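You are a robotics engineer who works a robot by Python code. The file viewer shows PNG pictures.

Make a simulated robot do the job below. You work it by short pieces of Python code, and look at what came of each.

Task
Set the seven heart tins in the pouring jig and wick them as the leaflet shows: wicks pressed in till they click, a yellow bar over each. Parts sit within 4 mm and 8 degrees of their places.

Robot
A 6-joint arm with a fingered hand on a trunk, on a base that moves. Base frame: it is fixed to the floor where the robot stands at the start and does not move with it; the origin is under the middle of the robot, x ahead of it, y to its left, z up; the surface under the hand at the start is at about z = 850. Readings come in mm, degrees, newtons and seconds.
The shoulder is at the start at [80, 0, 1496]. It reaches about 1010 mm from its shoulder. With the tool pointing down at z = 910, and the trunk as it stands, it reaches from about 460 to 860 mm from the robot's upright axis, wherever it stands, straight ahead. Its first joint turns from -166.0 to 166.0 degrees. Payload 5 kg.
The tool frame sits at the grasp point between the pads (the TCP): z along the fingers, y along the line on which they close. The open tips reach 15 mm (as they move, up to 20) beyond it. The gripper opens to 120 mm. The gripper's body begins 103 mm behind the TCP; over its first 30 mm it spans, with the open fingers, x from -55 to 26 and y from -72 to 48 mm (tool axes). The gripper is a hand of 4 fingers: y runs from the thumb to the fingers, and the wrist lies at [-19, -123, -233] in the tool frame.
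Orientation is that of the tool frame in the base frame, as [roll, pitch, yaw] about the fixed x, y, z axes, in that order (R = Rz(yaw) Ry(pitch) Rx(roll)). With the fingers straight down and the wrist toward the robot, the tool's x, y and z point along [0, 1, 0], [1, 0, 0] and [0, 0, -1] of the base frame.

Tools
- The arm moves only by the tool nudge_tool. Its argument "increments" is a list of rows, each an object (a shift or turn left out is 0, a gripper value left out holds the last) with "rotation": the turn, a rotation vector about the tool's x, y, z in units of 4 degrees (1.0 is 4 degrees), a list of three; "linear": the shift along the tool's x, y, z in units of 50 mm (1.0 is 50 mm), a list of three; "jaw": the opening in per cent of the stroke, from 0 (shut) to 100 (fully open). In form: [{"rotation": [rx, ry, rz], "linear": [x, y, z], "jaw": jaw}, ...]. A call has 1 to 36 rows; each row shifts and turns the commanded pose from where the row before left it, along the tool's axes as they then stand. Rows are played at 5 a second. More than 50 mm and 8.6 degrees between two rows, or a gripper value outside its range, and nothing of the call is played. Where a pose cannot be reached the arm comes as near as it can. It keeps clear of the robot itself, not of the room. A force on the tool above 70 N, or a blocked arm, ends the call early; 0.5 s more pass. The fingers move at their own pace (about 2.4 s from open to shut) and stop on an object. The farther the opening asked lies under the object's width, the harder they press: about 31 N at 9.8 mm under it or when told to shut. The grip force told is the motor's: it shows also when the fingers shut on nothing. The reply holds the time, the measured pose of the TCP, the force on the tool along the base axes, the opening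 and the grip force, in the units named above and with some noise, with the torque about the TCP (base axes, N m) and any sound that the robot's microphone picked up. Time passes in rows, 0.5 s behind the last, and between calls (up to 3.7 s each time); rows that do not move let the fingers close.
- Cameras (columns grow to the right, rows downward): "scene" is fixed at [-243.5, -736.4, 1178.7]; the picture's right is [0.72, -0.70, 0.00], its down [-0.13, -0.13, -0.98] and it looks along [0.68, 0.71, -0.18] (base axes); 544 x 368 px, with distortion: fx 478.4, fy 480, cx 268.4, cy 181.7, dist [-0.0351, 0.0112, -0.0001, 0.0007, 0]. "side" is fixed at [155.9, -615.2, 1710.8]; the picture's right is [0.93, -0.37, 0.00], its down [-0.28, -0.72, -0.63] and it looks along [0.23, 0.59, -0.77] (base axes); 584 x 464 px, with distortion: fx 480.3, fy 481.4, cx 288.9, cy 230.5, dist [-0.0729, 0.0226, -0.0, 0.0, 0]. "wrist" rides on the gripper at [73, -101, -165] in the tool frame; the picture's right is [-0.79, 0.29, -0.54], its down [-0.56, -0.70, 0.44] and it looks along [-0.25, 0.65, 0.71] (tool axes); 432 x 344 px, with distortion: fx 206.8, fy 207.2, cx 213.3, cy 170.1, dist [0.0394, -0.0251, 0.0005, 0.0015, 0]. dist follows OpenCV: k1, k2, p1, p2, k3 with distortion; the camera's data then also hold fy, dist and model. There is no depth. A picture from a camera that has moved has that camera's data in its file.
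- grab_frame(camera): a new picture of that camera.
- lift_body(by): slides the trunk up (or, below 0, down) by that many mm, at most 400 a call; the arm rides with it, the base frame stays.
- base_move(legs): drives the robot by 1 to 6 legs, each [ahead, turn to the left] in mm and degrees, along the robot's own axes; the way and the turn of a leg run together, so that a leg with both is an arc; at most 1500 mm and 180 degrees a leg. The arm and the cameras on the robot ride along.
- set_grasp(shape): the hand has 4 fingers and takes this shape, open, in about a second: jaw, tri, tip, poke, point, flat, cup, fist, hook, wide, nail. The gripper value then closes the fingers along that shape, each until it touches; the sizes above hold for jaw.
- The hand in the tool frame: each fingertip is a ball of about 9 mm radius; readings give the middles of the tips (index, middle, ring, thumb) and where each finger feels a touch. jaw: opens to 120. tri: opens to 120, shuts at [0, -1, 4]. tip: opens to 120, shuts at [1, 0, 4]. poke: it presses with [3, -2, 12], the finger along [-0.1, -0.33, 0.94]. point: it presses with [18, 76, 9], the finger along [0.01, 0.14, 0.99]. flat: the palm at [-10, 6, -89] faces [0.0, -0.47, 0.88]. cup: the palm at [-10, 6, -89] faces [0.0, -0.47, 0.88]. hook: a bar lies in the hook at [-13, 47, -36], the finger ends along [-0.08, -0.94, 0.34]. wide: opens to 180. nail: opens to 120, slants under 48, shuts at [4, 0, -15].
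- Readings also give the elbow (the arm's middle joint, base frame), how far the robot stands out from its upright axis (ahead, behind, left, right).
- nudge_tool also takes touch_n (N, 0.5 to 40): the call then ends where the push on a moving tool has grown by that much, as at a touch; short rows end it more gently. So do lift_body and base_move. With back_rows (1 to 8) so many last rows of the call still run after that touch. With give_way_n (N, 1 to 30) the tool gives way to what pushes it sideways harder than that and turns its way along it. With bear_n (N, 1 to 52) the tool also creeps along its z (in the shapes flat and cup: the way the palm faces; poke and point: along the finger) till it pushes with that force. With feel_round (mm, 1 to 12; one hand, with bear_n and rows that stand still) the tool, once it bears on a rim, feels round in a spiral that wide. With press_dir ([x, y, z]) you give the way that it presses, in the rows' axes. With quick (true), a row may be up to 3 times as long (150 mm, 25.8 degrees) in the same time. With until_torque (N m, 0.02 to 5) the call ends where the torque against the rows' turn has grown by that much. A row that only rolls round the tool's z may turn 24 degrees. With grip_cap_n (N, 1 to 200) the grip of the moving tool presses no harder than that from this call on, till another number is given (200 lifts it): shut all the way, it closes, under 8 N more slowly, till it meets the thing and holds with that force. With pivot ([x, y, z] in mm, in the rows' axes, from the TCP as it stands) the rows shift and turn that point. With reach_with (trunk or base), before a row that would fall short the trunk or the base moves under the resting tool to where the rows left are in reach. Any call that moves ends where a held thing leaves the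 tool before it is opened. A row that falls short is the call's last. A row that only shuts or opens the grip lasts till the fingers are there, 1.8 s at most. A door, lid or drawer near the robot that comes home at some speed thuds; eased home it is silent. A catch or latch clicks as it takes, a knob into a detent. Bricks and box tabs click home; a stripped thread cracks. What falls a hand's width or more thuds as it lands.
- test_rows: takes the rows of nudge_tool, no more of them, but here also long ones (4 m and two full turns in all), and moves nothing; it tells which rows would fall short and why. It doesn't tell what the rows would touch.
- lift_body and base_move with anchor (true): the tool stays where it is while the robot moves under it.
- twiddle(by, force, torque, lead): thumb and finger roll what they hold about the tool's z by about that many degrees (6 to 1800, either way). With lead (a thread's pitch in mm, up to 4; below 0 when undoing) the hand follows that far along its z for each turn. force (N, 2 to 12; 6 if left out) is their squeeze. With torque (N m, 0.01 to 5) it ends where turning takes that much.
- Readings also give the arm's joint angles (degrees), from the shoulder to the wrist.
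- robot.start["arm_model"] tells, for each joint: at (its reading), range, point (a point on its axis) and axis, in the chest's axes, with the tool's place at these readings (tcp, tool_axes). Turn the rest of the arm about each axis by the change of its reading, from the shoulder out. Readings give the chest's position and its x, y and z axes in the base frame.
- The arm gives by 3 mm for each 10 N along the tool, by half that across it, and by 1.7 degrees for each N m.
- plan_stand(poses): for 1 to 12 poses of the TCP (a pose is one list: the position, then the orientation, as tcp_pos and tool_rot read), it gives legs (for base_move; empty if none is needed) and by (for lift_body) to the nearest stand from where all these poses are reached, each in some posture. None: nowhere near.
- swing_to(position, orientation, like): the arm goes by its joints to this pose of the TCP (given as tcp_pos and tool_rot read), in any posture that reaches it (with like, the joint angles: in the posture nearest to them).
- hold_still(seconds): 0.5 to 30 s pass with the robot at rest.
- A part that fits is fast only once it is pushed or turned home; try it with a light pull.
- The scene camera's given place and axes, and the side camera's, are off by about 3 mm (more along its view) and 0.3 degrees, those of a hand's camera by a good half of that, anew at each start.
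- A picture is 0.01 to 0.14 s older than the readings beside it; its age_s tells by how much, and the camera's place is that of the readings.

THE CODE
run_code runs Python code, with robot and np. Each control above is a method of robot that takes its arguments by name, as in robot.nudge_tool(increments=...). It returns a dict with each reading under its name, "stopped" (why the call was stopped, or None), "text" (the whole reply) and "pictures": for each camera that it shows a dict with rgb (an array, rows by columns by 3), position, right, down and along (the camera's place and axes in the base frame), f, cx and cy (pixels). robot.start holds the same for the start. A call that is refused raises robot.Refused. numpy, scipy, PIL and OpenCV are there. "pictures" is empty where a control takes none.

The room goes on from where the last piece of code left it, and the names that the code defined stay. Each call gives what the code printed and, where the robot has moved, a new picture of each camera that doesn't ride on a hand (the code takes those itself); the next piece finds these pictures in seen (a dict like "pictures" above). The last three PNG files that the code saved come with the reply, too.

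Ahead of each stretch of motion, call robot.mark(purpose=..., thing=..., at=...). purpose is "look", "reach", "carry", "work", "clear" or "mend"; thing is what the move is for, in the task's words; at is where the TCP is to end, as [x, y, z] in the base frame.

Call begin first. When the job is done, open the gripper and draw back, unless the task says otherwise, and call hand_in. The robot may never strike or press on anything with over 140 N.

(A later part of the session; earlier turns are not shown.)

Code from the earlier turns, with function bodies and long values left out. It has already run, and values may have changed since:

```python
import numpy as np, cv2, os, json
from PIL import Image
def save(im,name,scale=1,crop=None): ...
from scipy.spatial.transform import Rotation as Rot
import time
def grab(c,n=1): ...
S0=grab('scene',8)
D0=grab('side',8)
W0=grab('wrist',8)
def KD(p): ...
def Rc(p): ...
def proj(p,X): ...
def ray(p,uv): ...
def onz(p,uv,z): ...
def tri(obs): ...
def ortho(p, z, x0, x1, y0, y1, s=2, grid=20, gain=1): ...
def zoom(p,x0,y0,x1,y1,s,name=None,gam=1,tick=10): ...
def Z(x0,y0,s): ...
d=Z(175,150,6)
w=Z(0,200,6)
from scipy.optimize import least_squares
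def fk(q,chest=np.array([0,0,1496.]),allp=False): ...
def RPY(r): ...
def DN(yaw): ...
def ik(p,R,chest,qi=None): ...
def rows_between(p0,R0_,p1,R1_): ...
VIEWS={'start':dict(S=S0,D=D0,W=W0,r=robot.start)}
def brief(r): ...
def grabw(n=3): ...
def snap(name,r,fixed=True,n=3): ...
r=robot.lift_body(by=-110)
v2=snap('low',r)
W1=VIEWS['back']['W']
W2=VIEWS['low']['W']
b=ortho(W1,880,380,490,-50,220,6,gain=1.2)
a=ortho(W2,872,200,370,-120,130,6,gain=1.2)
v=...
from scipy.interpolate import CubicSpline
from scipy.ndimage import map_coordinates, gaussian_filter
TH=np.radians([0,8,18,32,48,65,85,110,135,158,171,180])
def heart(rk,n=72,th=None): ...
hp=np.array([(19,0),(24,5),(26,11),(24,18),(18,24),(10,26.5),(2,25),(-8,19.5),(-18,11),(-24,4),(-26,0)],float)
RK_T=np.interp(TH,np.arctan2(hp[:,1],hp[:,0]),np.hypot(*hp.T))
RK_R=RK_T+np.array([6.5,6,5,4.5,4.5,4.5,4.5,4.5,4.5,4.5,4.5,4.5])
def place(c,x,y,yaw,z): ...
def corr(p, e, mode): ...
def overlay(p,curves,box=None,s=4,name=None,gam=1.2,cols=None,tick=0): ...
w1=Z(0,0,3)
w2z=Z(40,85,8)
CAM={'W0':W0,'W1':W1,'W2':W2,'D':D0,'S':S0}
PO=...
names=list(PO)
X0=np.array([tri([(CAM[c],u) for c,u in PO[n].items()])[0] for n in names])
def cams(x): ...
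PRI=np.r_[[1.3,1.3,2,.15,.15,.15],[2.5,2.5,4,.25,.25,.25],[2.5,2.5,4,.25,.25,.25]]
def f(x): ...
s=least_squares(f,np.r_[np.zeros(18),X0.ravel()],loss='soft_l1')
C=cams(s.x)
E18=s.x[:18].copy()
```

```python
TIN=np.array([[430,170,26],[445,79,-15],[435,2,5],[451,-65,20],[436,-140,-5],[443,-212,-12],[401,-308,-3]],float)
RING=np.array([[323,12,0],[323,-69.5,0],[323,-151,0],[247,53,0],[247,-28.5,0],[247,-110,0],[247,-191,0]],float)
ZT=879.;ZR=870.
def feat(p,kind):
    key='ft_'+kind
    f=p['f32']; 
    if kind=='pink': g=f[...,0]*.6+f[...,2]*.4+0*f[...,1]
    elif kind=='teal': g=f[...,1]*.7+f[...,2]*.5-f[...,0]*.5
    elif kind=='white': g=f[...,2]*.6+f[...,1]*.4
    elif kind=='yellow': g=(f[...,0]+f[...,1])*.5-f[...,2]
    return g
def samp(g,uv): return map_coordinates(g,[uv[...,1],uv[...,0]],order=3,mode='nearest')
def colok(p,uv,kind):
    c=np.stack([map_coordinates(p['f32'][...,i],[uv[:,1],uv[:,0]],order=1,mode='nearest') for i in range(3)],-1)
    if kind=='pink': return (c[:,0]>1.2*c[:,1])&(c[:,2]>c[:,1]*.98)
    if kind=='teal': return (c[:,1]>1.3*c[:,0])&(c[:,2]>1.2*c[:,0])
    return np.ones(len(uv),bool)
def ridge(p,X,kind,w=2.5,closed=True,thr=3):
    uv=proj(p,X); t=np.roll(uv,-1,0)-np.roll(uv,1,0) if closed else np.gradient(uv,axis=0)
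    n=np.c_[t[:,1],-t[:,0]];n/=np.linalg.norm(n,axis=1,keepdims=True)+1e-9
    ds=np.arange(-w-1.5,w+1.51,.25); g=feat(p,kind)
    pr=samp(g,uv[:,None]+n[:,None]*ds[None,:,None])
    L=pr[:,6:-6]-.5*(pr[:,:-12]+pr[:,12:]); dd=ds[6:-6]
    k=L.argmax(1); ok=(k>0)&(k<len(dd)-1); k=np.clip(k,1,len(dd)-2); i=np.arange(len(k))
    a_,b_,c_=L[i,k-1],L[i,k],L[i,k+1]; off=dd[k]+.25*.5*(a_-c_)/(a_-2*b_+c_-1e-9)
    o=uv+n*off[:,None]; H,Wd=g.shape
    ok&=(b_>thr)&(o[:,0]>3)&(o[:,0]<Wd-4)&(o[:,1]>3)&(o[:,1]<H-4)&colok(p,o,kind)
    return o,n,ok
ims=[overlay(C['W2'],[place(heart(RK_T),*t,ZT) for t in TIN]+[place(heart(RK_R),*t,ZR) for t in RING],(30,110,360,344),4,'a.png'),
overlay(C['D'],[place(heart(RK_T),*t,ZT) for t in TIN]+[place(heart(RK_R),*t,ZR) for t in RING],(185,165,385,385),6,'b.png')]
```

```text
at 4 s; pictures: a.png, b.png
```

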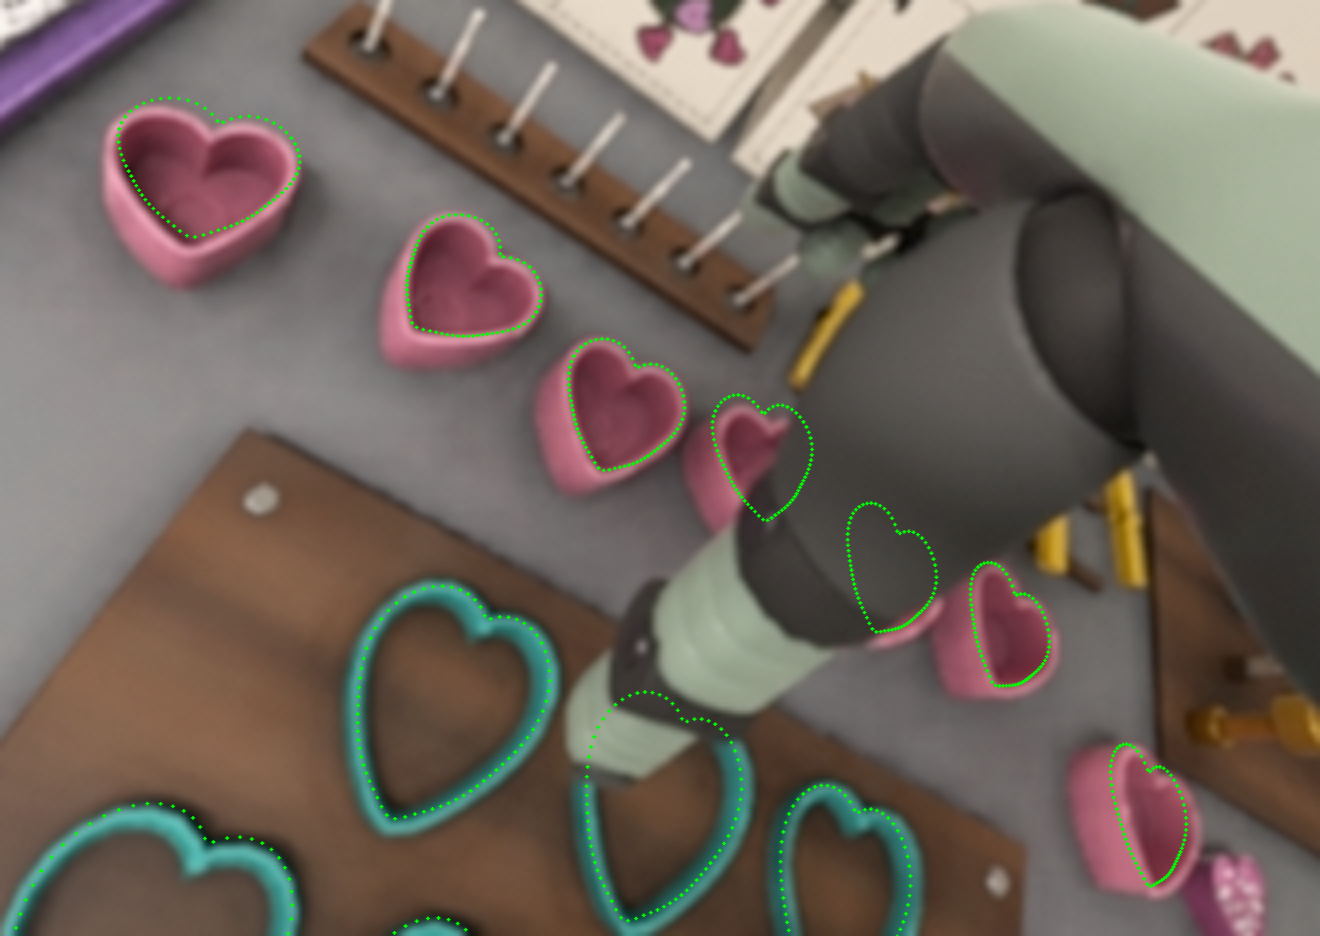

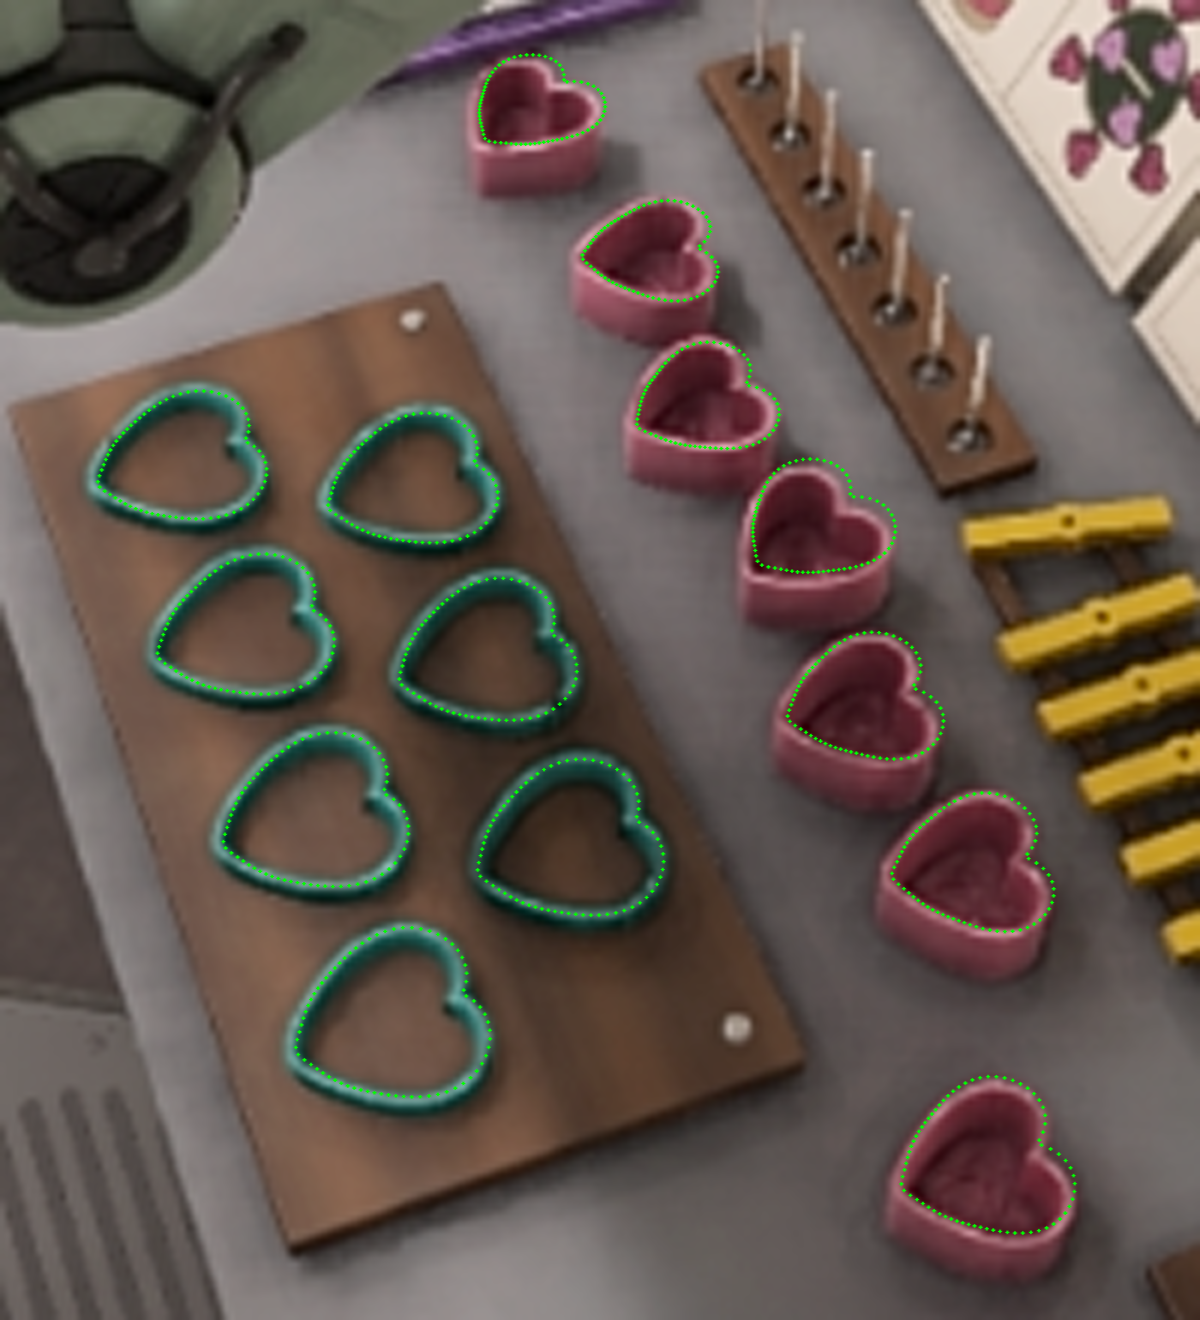

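```python
PAR=dict(eW=E18[:6].copy(),eD=E18[6:12].copy(),eS=E18[12:].copy(),rkT=RK_T.copy(),rkR=RK_R.copy(),zT=np.array([ZT]),zR=np.array([ZR]),
 jig=np.array([322,12.5,0,81.5,76.]),wk=np.array([530.5,169,0,34.1]))
for i in range(7): PAR['tin%d'%i]=TIN[i]-[2,0,0]
for i,n in enumerate(names): PAR['p_'+n]=s.x[18:].reshape(-1,3)[i].copy()
PRIOR=dict(eW=(0,PRI[:6]),eD=(0,PRI[6:12]),eS=(0,PRI[12:]),rkT=(RK_T.copy(),1.5),rkR=(RK_R.copy(),2.))
def rings(P):
    x,y,yaw,p,dx=P['jig']; o=np.array([[0,0],[0,-p],[0,-2*p],[-dx,p/2],[-dx,-p/2],[-dx,-1.5*p],[-dx,-2.5*p]])
    return np.c_[place(o,x,y,yaw,0)[:,:2],np.full(7,yaw)]
def wicks(P):
    x,y,yaw,p=P['wk']; return place(np.c_[np.zeros(7),-p*np.arange(7)],x,y,yaw,0)[:,:2]
def cam(P,c):
    e=P['e'+c[0]]+(P['v_'+c] if 'v_'+c in P else 0); return corr(CAM[c],e,0)
def geom(P,o):
    k,i=o
    if k=='tin': return place(heart(P['rkT']),*P['tin%d'%i],P['zT'][0])
    if k=='ring': return place(heart(P['rkR']),*rings(P)[i],P['zR'][0])
    if k=='wick': xy=wicks(P)[i]; return np.c_[np.tile(xy,(10,1)),np.linspace(866,908,10)]
    if k=='set': return place(heart(P['rkT']),*P['set%d'%i],P['zS'][0])
KIND={'tin':'pink','ring':'teal','wick':'white','set':'pink'}
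OBS={}
def addview(c,p,objs):
    CAM[c]=p; OBS[c]=objs
    if c[0]=='W': PAR['v_'+c]=np.zeros(6); PRIOR['v_'+c]=(0,np.array([.4,.4,.4,.07,.07,.07]))
T=lambda l:[('tin',i) for i in l]; RG=lambda l:[('ring',i) for i in l]; WK=lambda l:[('wick',i) for i in l]
addview('W0',W0,T([2])*0); addview('W1',W1,T([0,1,2,3,6])+RG([0,1,2,3,4])+WK(range(7))); addview('W2',W2,T([0,1,2,5,6])+RG([0,1,2,3])+WK(range(7)))
addview('D',D0,T(range(7))+RG(range(7))+WK(range(7))); addview('S',S0,T(range(7))+WK(range(7)))
from scipy.sparse import lil_matrix
def BA(free,views=None,w=2.5,it=2,verbose=True,usepts=True):
    views=views or list(OBS)
    for _ in range(it):
        det=[]
        for c in views:
            cc=cam(PAR,c)
            for o in OBS[c]:
                ob,n,ok=ridge(cc,geom(PAR,o),KIND[o[0]],w,closed=o[0]!='wick')
                if ok.sum()>3: det.append((c,o,ob[ok],n[ok],ok))
        x0=np.concatenate([PAR[k] for k in free]); sl={};j=0
        for k in free: sl[k]=slice(j,j+len(PAR[k])); j+=len(PAR[k])
        def un(x):
            P=dict(PAR)
            for k in free: P[k]=x[sl[k]]
            return P
        def f(x,split=False):
            P=un(x); cs={c:cam(P,c) for c in set(views)|{'W0','W1','W2','D','S'}}; r=[]; G={}
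            for c,o,ob,n,ok in det:
                if o not in G: G[o]=geom(P,o)
                e=((proj(cs[c],G[o][ok])-ob)*n).sum(1)
                if split: r.append(e); continue
                e=e/.3; e=np.sign(e)*np.sqrt(np.log1p(e*e)); r.append(e*.3)
            if split: return r
            if usepts:
              for n in PO:
                for c,u in PO[n].items():
                    e=(proj(cs[c],P['p_'+n])-u)/.45; r.append(np.sign(e)*np.sqrt(2*np.log1p(e*e/2)))
            for k in free:
                if k in PRIOR: r.append((P[k]-PRIOR[k][0])/PRIOR[k][1])
            return np.concatenate(r)
        s=least_squares(f,x0,max_nfev=12,diff_step=None,x_scale='jac')
        PAR.update({k:v.copy() for k,v in un(s.x).items()}); w=max(1.5,w*.7)
    if verbose:
        rr=f(s.x,True)
        for c in views:
            e=[r for r,dd in zip(rr,det) if dd[0]==c]
            if e: e=np.concatenate(e); print(c,len(e),'med abs',round(np.median(np.abs(e)),2),end=' | ')
        print()
    try: cov=np.linalg.inv(s.jac.T@s.jac); return {k:np.sqrt(np.diag(cov)[sl[k]]) for k in free}
    except Exception: return {}
t=time.time()
BA(['tin%d'%i for i in range(7)]+['jig','wk'],w=3,it=3,usepts=False)
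sd=BA(list(PAR),w=2,it=3)
print(time.time()-t)
for k in PAR: print(k,PAR[k],sd.get(k))
print(rings(PAR))
overlay(cam(PAR,'W2'),[geom(PAR,o) for o in OBS['W2']],(30,90,360,344),5,'a.png');
overlay(cam(PAR,'D'),[geom(PAR,o) for o in OBS['D']],(185,155,385,385),6,'b.png');
overlay(cam(PAR,'S'),[geom(PAR,o) for o in OBS['D']],(140,185,400,305),6,'c.png');
```

```text
W1 672 med abs 0.27 | W2 515 med abs 0.35 | D 1046 med abs 0.18 | S 518 med abs 0.21 | 
W1 671 med abs 0.07 | W2 613 med abs 0.07 | D 1044 med abs 0.08 | S 519 med abs 0.13 | 
120.6707992553711
eW [-0.8   0.74 -1.57 -0.11 -0.03  0.07] [1.21 1.21 1.64 0.11 0.11 0.09]
eD [ 2.97 -0.66 -1.23 -0.05  0.11 -0.23] [1.91 1.93 2.25 0.1  0.11 0.11]
eS [ 1.44 -0.37  1.58 -0.13  0.25  0.08] [1.88 1.86 2.61 0.1  0.11 0.12]
rkT [19.11 21.9  25.77 29.26 30.25 28.52 24.68 20.99 20.2  22.14 24.37 25.5 ] [0.91 0.7  0.67 0.58 0.4  0.23 0.27 0.35 0.39 0.46 0.53 0.62]
rkR [25.39 28.39 31.51 34.26 35.13 33.54 29.88 25.91 25.   27.22 29.44 30.38] [0.93 0.83 0.81 0.72 0.51 0.27 0.3  0.45 0.51 0.62 0.71 0.81]
zT [880.07] [1.72]
zR [872.45] [1.68]
jig [322.13  13.27  -0.01  81.9   76.92] [1.71 1.27 0.11 0.22 0.27]
wk [530.49 169.19   0.07  34.07] [1.89 1.52 0.29 0.13]
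tin0 [425.2  168.98  28.47] [1.72 1.49 0.93]
tin1 [442.07  80.35 -12.51] [1.71 1.38 1.  ]
tin2 [432.39   3.58   5.29] [1.69 1.32 1.05]
tin3 [445.74 -68.45  18.68] [1.69 1.34 1.42]
tin4 [ 432.35 -140.47   -7.23] [1.7  1.36 1.87]
tin5 [ 440.26 -211.66  -14.58] [1.68 1.37 1.34]
tin6 [ 398.73 -309.32   -8.32] [1.67 1.42 1.06]
p_screwL [352.29  93.92 864.01] [1.63 1.4  1.94]
p_screwR [ 352.59 -230.17  863.56] [1.59 1.4  1.78]
p_w1 [530.76 169.49 915.39] [1.77 1.54 1.99]
p_w4 [531.32  66.66 914.57] [1.73 1.43 1.95]
p_w7 [530.98 -35.03 914.8 ] [1.71 1.46 2.04]
p_w1b [530.01 169.17 860.96] [1.83 1.59 2.05]
p_w7b [530.64 -35.02 860.44] [1.77 1.45 1.95]
p_b1 [544.18 -88.65 867.38] [1.79 1.51 2.13]
p_b4 [ 536.28 -193.11  867.46] [1.81 1.54 1.95]
p_lc [618.39  -2.26 854.1 ] [1.96 1.57 2.32]
p_lc2 [618.21  10.85 853.96] [2.02 1.57 2.35]
p_jFL [369.55 111.11 862.46] [1.7  1.48 2.05]
p_jFR [ 368.19 -248.41  861.51] [1.83 1.64 2.03]
p_jNR [ 195.59 -247.35  860.36] [1.68 1.64 1.94]
p_jNL [195.6  110.52 860.06] [1.87 2.39 2.19]
p_post [ 464.37 -373.98 1051.41] [1.79 1.62 1.82]
v_W0 [ 0.07  0.13  0.01 -0.03  0.02 -0.01] [0.37 0.37 0.38 0.06 0.06 0.06]
v_W1 [ 0.16  0.27 -0.23 -0.07 -0.   -0.01] [0.35 0.34 0.34 0.05 0.05 0.05]
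v_W2 [-0.31 -0.33  0.16  0.07 -0.03  0.04] [0.35 0.34 0.32 0.06 0.05 0.05]
[[ 322.13   13.27   -0.01]
 [ 322.11  -68.63   -0.01]
 [ 322.09 -150.53   -0.01]
 [ 245.22   54.23   -0.01]
 [ 245.2   -27.67   -0.01]
 [ 245.18 -109.57   -0.01]
 [ 245.16 -191.47   -0.01]]
at 4 s; pictures: a.png, b.png, c.png
```

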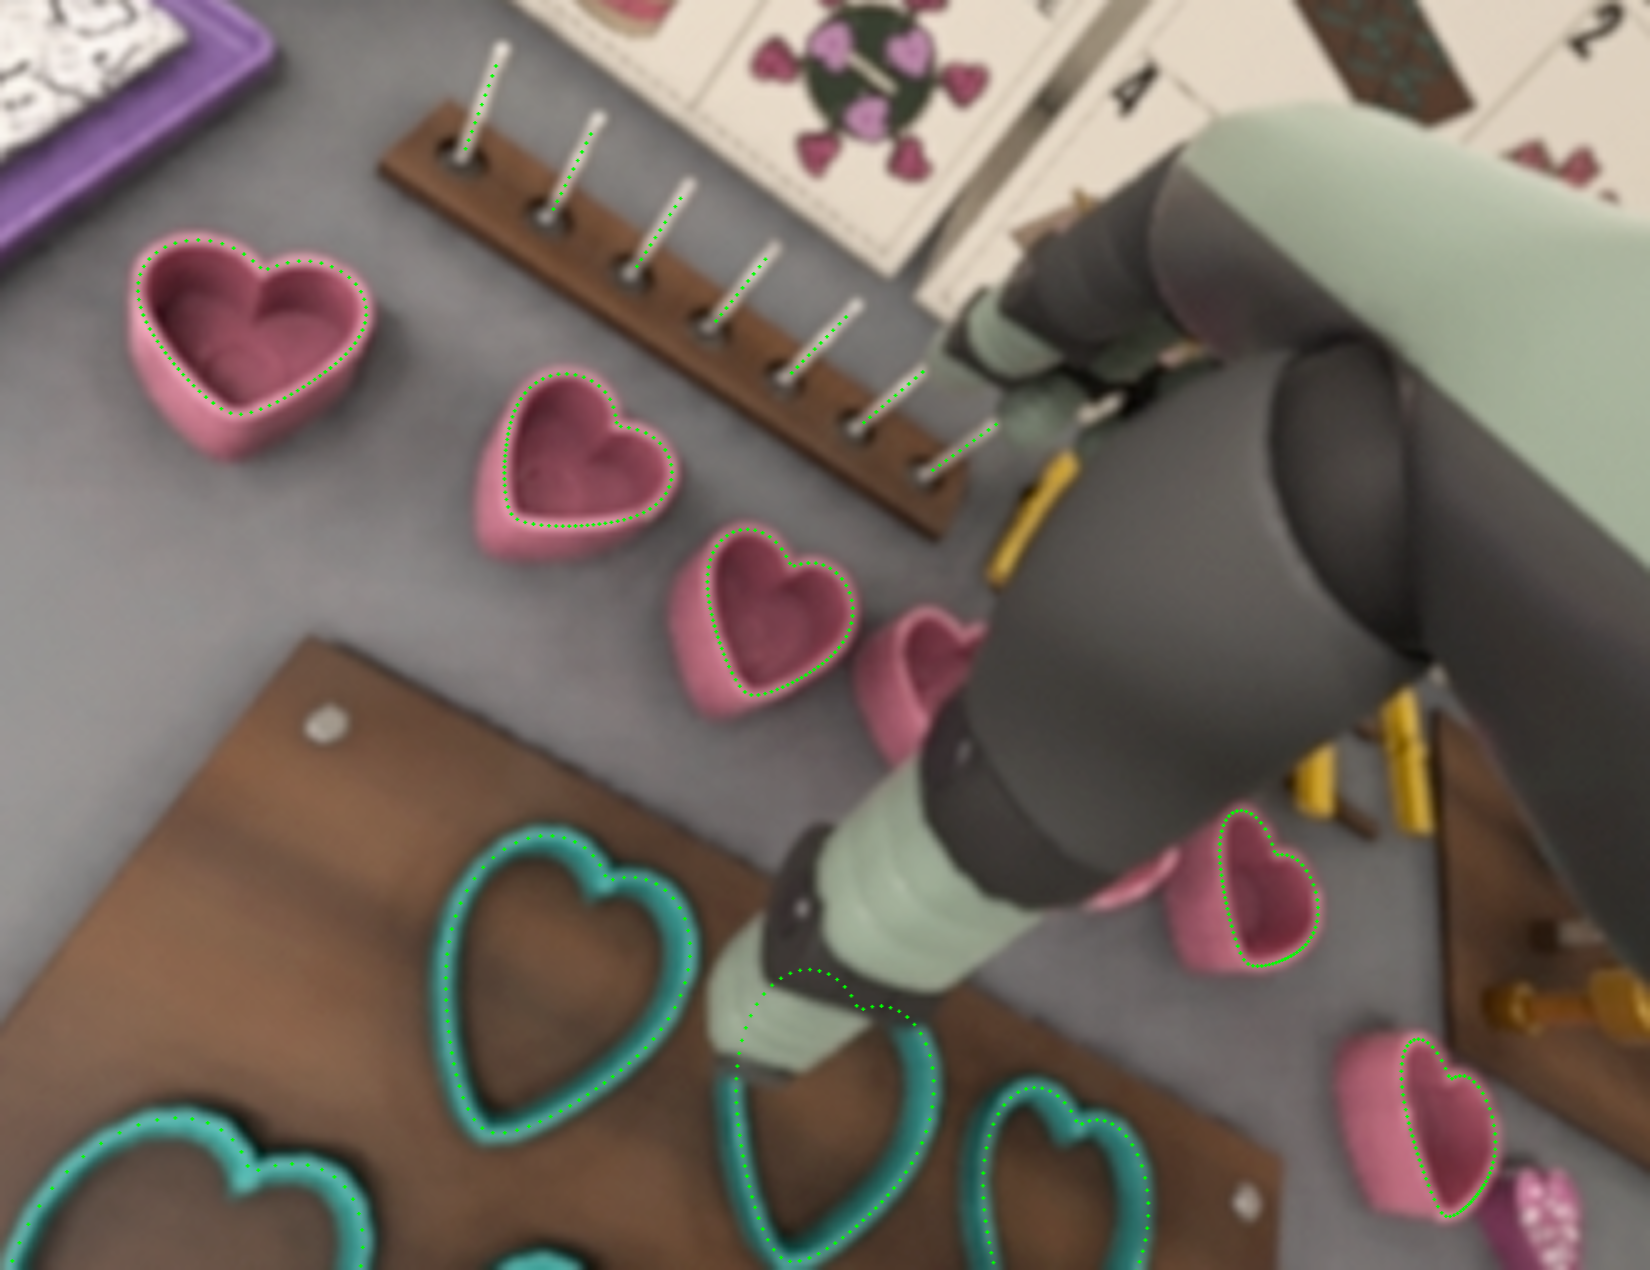

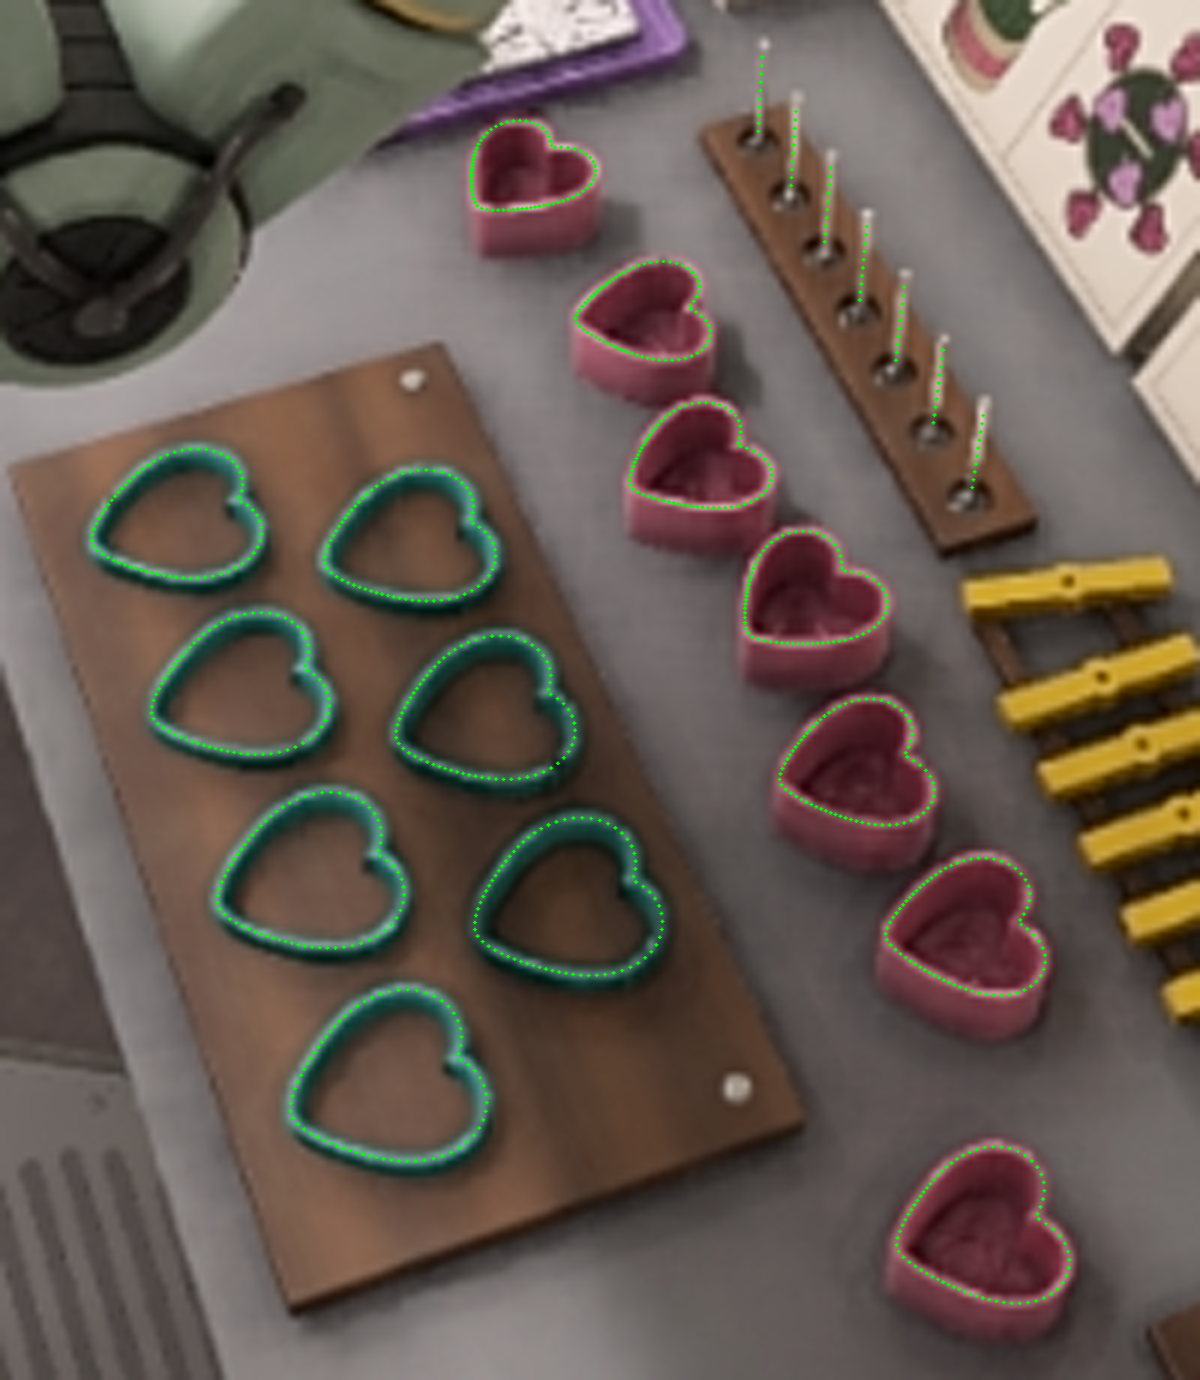

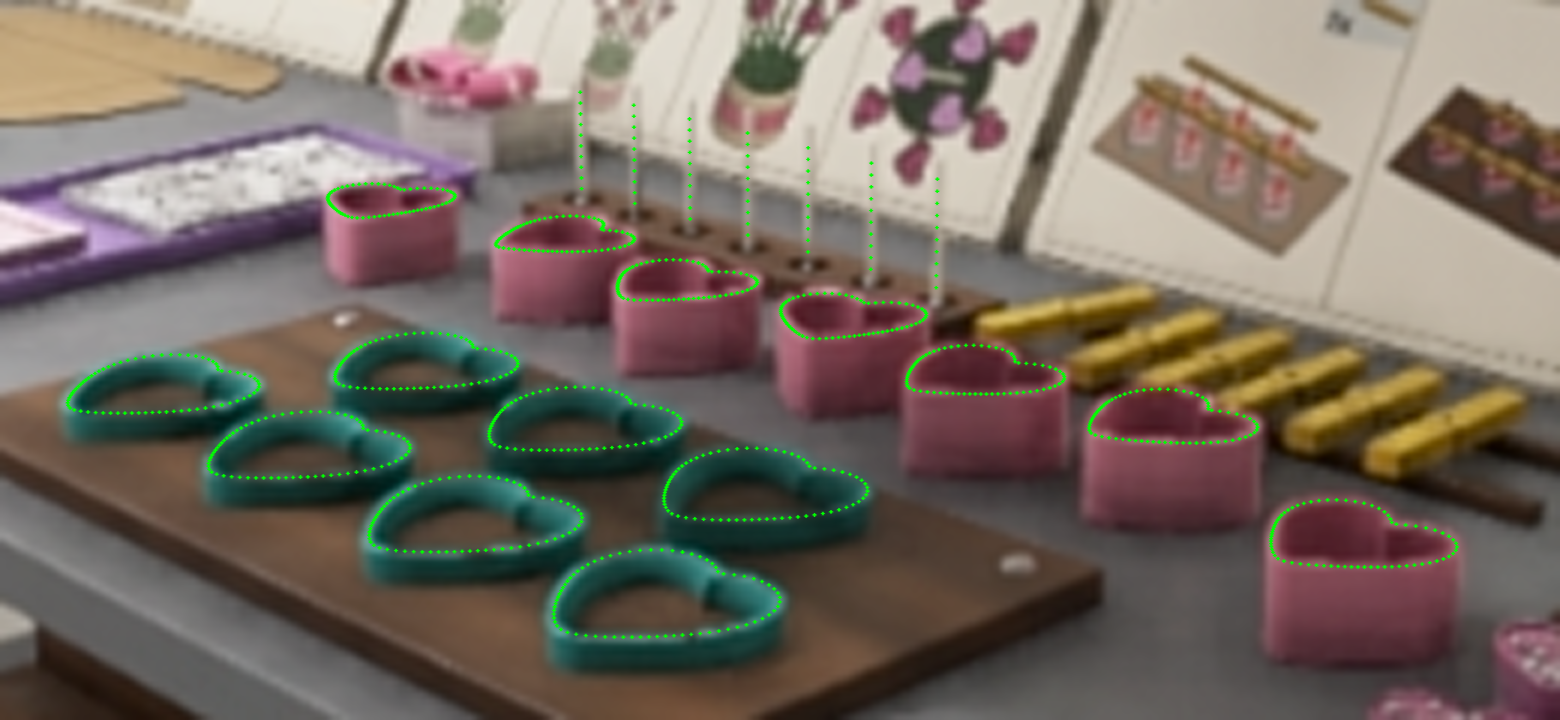

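```python
h=heart(PAR['rkT'],720)
for phi in range(0,95,5):
    u=np.array([np.cos(np.radians(phi)),np.sin(np.radians(phi))]); v=np.array([-u[1],u[0]])
    a_=h@u; i,j=a_.argmax(),a_.argmin()
    print(phi,'w',round(a_[i]-a_[j]+2.8,1),'mid',round((a_[i]+a_[j])/2,1),'lat',round(h[i]@v,1),round(h[j]@v,1))
# table height from the tins' bottom edge
ims=[]
for z in (849,852):
    cv=[place(heart(PAR['rkT']+1.3),*PAR['tin%d'%i],z) for i in (4,5,6)]
    ims.append(overlay(cam(PAR,'S'),cv,(285,235,395,305),10))
Image.fromarray(np.vstack(ims)).save('a.png')
robot.mark(purpose='reach',thing='heart tin',at=[432,4,875])
r=robot.set_grasp(shape='tip'); print(r['text'])
v=snap('tip',r); save(v['W'],'b.png',3)
Image.fromarray(np.hstack([zoom(v['S'],170,60,310,220,6,gam=1.5),zoom(v['D'],210,90,350,250,6,gam=1.5)])).save('c.png')
```

```text
0 w 53.5 mid -0.1 lat -12.2 0.1
5 w 54.5 mid 0.4 lat 11.0 1.9
10 w 55.2 mid 1.0 lat 9.8 3.7
15 w 55.6 mid 1.6 lat 8.7 5.4
20 w 55.7 mid 2.2 lat 7.3 7.1
25 w 55.6 mid 2.8 lat 5.8 8.5
30 w 55.3 mid 3.5 lat 4.3 9.5
35 w 54.7 mid 4.0 lat 3.0 9.6
40 w 54.1 mid 4.6 lat 1.5 8.9
45 w 53.5 mid 4.9 lat 0.1 6.0
50 w 53.2 mid 5.1 lat -1.2 1.1
55 w 53.1 mid 4.9 lat -2.8 -4.6
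60 w 53.4 mid 4.5 lat -4.1 -7.5
65 w 53.7 mid 3.9 lat -5.3 -9.0
70 w 54.0 mid 3.2 lat -6.3 -9.8
75 w 54.3 mid 2.5 lat -7.4 -10.5
80 w 54.6 mid 1.7 lat -8.3 -10.6
85 w 54.7 mid 0.9 lat -9.1 -10.3
90 w 54.8 mid 0.0 lat -9.8 -9.8
clock: 4.7
tcp_pos: [382.8, 14.2, 1001.1]
tool_rot: [179.9, 0.0, 89.9]
wrist_force: [0.2, -0.8, 0.0]
ft_torque: [-0.02, 0.01, 0.02]
opening: 113.0
grasp_force: 0.1
shape: tip
fingertips: [[1.6, 68.3, 3.1], [-10.5, -3.9, -54.0], [-32.7, -7.8, -60.1], [-0.3, -70.0, 1.6]]
joint angles: [0.6, 14.8, 0.0, 124.4, 0.3, -102.2, -0.4]
elbow: [7.3, -0.8, 1001.4]
trunk travel left (down, up): [-665.0, 175.0]
robot x, y, heading: [-211.7, 0.4, -0.1]
stands out: [675.0, 296.0, 338.0, 338.0]
chest position: [-213.7, 0.8, 1386.1]
chest axes: [[1.0, -0.0013, 0.0], [0.0013, 1.0, 0.0], [0.0, 0.0, 1.0]]
at 6 s; pictures: scene, side, a.png, b.png, c.png
```

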